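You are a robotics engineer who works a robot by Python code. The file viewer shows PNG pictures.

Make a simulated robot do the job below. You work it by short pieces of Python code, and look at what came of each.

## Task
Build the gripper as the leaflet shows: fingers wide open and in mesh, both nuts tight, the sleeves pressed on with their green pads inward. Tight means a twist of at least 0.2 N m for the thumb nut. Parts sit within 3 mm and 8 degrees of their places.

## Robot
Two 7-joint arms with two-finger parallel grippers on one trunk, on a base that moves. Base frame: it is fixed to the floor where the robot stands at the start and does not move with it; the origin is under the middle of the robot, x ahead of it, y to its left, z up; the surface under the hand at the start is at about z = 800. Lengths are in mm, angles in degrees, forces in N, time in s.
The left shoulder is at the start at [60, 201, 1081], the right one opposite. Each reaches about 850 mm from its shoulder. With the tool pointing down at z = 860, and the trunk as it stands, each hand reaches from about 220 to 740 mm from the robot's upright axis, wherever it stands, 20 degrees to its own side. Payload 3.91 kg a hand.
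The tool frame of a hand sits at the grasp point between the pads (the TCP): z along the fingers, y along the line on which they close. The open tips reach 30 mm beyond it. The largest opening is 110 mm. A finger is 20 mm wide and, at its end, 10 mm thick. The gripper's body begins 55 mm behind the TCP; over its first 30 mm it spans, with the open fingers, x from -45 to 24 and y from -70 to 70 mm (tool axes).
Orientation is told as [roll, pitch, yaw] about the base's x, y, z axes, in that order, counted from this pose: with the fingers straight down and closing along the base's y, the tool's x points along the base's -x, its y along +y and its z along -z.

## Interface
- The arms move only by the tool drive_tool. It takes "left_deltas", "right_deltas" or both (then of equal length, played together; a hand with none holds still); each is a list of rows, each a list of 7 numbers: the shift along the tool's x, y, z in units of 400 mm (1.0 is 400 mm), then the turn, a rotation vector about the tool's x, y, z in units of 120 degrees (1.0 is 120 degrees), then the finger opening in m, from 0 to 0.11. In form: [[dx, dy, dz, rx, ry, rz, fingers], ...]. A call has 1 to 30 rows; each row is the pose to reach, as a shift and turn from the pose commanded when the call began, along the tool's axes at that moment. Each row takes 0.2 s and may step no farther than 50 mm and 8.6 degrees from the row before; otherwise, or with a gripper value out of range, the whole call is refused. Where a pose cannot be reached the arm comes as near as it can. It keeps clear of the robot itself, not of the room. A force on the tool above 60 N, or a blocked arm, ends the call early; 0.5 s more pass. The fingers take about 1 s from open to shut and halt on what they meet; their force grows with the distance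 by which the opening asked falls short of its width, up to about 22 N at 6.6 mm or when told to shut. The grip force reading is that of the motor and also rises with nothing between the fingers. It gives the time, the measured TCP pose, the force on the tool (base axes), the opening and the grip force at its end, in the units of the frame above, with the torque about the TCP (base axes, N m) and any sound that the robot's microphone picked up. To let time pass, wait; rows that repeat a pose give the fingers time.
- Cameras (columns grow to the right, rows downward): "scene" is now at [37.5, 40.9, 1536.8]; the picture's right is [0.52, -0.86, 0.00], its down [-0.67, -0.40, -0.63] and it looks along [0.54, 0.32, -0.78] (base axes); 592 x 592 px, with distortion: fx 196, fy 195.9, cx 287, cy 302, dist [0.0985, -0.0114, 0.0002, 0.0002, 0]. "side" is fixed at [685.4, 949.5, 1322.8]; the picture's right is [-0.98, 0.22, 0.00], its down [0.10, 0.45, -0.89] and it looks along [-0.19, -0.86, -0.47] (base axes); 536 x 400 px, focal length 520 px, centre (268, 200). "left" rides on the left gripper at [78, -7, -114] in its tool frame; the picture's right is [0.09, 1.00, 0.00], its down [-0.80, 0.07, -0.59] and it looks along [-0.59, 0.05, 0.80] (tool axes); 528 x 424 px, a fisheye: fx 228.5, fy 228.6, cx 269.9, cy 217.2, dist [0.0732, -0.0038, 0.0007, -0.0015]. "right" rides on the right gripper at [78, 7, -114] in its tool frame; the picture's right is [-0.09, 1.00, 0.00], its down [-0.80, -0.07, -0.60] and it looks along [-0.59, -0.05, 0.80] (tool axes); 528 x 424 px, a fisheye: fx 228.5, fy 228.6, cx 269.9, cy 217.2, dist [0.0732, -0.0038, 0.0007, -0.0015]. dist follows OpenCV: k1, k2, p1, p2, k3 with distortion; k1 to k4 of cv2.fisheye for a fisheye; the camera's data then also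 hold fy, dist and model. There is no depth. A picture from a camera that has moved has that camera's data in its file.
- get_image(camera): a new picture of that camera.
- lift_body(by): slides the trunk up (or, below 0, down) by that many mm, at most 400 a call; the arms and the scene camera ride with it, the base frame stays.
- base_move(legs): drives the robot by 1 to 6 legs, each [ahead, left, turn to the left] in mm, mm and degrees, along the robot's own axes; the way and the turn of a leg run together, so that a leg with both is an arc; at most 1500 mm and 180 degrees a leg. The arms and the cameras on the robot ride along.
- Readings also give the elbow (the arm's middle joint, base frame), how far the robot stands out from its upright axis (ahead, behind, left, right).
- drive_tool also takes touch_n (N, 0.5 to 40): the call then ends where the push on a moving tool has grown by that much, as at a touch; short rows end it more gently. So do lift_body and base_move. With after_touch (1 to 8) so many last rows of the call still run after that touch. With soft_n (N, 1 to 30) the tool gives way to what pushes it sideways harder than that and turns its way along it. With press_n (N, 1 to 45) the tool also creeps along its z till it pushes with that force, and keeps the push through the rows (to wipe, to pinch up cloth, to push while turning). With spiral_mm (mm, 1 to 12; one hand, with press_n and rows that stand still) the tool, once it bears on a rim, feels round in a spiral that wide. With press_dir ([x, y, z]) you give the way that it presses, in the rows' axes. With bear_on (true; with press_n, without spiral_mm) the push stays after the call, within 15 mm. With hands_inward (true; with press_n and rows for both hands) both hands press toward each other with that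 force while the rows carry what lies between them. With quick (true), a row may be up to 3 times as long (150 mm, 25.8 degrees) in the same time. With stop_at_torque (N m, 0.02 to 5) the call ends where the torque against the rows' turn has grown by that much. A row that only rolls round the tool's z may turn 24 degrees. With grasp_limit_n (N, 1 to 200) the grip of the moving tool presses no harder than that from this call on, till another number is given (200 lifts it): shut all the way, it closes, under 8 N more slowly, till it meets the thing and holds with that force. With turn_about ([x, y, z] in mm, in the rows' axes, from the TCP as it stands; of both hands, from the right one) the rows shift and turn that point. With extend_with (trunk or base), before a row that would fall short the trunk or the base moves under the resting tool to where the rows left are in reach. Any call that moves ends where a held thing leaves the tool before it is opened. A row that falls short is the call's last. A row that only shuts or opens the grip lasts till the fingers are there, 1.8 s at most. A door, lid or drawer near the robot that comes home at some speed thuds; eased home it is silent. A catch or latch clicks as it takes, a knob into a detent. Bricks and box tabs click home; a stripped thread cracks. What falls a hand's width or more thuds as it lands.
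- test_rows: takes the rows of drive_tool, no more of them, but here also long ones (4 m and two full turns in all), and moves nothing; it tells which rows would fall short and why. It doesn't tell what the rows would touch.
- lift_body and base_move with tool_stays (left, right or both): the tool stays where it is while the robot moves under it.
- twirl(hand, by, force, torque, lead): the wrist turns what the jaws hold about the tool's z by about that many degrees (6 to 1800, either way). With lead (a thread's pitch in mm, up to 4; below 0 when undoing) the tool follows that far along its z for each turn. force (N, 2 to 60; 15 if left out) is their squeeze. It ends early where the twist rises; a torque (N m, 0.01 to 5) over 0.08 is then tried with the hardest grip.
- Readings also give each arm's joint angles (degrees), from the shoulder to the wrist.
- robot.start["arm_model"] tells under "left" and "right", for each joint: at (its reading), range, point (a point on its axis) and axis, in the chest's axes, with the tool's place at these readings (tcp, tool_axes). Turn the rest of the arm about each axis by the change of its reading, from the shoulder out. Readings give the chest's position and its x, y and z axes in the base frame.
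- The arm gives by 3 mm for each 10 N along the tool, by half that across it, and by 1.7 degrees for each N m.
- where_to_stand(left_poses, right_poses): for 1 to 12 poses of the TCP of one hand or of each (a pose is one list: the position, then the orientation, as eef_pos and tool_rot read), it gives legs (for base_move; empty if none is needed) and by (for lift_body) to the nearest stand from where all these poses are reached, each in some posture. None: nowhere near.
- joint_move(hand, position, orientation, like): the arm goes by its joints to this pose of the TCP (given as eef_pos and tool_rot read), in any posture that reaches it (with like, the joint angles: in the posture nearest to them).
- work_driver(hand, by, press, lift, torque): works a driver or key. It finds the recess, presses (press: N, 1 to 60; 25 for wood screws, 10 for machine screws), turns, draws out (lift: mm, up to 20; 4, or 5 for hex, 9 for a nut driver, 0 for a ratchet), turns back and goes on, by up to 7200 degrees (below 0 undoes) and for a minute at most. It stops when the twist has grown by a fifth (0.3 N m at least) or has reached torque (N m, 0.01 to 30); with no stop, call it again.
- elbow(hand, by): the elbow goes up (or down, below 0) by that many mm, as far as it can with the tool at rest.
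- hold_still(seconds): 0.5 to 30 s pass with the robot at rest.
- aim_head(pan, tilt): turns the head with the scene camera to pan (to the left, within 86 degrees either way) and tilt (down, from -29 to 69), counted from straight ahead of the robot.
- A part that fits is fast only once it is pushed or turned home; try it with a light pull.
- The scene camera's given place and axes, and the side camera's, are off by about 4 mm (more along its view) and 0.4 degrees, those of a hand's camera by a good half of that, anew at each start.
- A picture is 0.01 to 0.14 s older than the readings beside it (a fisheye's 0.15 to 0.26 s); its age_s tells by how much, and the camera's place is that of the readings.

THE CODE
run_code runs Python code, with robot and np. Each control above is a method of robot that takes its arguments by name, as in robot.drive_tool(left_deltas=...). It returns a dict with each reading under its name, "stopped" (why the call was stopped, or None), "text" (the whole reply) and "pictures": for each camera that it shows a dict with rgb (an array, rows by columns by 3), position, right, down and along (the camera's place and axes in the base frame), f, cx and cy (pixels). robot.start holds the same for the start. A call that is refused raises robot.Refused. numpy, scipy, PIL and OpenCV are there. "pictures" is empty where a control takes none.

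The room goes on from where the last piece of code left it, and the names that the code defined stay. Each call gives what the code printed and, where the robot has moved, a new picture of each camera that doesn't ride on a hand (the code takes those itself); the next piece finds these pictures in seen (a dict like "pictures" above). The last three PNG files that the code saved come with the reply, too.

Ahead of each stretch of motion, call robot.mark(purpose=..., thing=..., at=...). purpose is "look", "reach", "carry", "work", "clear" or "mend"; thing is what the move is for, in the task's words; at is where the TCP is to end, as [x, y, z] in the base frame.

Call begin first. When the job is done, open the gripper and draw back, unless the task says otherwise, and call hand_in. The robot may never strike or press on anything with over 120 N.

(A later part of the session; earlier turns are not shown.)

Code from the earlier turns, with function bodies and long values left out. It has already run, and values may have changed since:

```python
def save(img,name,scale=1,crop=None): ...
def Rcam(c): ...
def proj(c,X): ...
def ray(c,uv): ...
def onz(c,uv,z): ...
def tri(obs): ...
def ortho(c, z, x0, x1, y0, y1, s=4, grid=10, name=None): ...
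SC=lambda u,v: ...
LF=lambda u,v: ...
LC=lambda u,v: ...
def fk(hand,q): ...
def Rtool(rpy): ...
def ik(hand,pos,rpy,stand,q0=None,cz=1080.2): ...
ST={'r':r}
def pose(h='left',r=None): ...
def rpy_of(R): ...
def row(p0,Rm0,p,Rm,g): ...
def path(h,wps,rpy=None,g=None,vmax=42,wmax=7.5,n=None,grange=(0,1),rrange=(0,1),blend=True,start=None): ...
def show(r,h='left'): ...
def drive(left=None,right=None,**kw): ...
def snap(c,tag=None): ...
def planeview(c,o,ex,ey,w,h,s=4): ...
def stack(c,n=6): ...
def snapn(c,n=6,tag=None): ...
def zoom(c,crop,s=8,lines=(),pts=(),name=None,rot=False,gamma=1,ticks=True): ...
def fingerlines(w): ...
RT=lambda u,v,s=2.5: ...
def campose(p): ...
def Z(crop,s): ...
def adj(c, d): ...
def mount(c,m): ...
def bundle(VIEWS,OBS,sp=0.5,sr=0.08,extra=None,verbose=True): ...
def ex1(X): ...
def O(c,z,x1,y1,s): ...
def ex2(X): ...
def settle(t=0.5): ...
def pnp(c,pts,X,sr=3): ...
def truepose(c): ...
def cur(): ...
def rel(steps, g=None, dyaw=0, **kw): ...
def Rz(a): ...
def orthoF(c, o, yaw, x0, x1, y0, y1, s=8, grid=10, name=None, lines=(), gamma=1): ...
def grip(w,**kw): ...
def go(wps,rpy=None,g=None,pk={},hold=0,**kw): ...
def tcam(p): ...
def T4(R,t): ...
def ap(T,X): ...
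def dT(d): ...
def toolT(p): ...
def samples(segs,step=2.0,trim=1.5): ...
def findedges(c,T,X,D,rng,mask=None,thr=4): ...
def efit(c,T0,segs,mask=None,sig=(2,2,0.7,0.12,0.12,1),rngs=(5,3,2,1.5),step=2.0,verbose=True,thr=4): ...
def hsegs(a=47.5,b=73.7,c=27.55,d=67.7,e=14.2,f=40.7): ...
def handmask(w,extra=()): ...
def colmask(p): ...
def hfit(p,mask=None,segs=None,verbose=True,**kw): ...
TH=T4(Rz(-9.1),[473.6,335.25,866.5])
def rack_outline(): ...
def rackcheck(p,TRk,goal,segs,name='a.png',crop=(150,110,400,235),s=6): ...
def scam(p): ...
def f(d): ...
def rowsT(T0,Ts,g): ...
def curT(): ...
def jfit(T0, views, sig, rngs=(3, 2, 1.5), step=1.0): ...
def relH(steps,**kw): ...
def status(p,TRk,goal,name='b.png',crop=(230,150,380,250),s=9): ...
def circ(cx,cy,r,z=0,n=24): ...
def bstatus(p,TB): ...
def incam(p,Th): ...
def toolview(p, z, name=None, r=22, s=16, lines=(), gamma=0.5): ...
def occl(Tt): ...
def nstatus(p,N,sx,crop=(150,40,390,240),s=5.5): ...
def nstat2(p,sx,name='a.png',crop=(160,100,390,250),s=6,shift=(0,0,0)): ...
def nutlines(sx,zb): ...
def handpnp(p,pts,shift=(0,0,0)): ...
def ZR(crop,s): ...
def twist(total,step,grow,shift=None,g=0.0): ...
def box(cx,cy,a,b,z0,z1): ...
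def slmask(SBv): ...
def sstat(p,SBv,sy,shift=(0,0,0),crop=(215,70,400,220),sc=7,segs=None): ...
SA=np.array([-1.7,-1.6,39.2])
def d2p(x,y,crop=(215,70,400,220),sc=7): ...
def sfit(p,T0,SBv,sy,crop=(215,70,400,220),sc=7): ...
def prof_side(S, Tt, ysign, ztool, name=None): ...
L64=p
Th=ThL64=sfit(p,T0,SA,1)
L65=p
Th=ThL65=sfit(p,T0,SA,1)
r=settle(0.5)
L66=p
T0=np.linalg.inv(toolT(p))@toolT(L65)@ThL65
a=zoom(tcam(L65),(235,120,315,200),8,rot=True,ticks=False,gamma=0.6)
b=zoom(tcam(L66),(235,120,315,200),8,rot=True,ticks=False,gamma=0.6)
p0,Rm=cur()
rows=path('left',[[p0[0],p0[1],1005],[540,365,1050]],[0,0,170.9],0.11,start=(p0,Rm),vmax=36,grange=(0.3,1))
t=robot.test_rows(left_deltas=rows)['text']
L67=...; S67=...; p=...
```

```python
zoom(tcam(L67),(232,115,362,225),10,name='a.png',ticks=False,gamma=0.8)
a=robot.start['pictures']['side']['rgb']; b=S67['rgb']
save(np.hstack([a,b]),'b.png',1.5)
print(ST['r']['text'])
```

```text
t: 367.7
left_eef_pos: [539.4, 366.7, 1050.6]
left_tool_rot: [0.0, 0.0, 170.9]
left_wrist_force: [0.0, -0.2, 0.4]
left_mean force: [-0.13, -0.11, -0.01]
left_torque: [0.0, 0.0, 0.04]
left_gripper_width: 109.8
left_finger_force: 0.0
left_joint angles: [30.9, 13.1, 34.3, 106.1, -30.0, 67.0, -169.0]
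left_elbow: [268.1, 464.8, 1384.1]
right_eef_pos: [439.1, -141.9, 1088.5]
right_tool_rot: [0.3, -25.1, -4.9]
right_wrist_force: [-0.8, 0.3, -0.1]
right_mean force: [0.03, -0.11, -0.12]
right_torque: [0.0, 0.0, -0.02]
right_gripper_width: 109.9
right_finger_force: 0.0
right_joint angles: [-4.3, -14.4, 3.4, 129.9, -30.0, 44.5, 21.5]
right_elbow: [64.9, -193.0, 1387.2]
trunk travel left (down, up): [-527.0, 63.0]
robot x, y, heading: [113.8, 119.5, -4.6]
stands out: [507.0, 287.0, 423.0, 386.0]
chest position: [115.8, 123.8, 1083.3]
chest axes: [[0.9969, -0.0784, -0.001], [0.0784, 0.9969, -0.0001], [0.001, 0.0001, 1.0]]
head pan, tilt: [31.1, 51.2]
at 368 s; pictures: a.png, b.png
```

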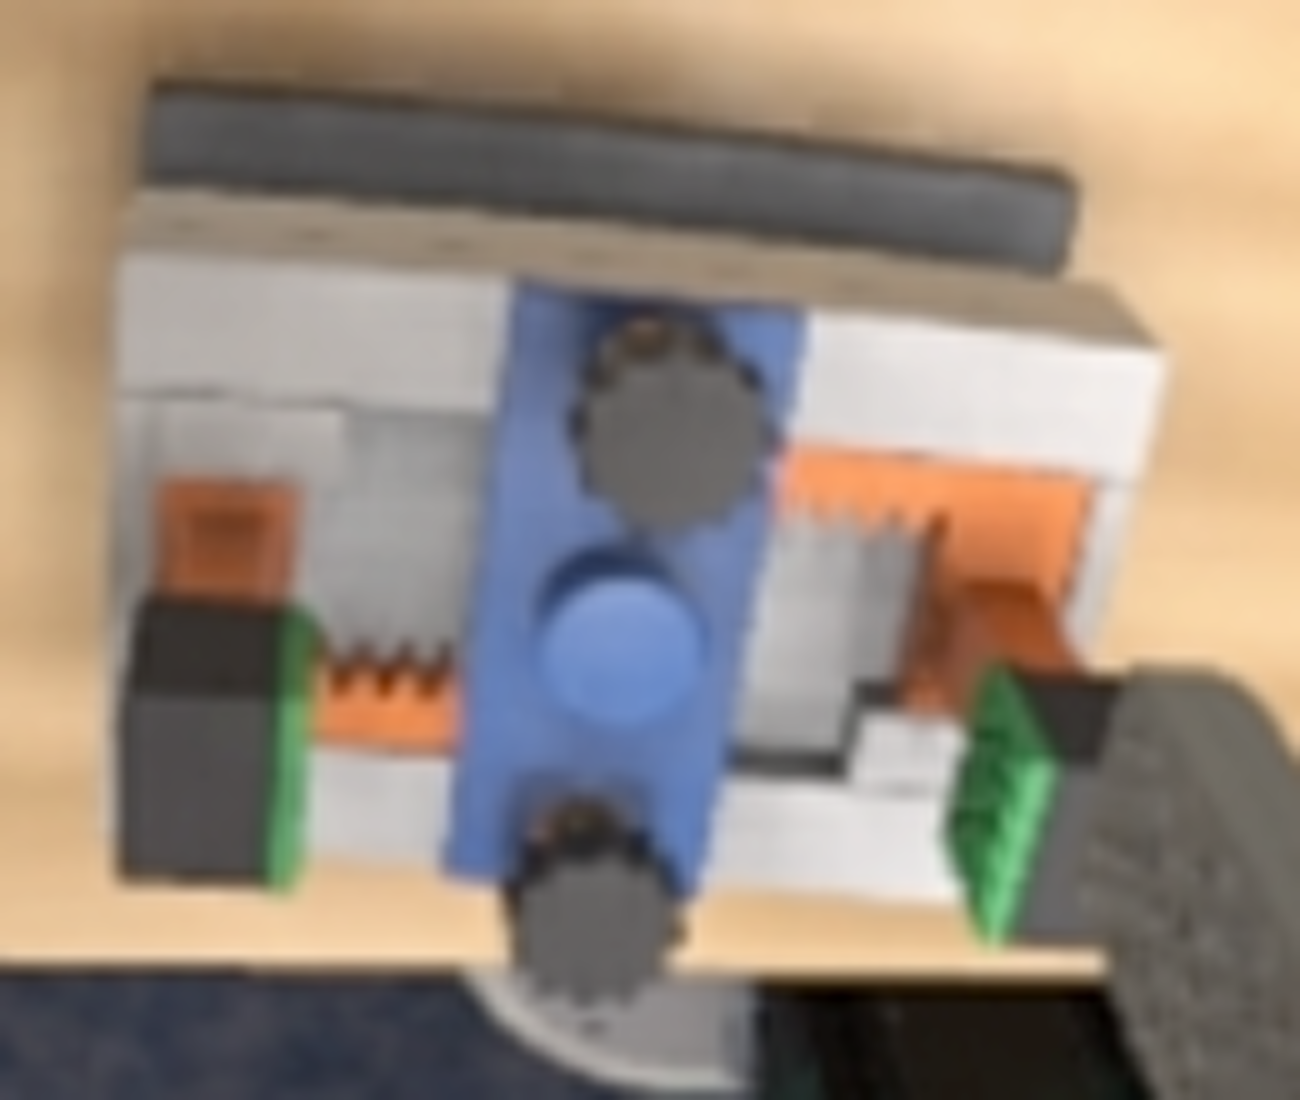

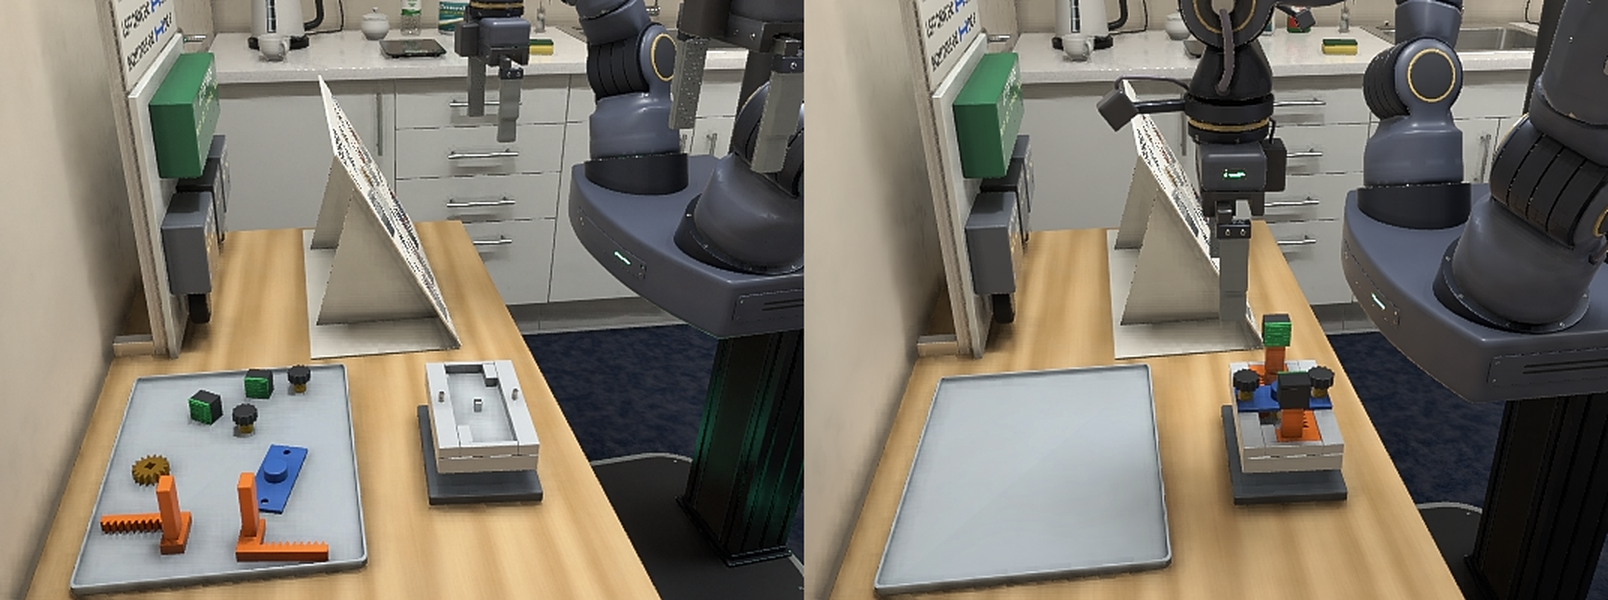

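Request:
hand_in()

```text
Handed in.
```

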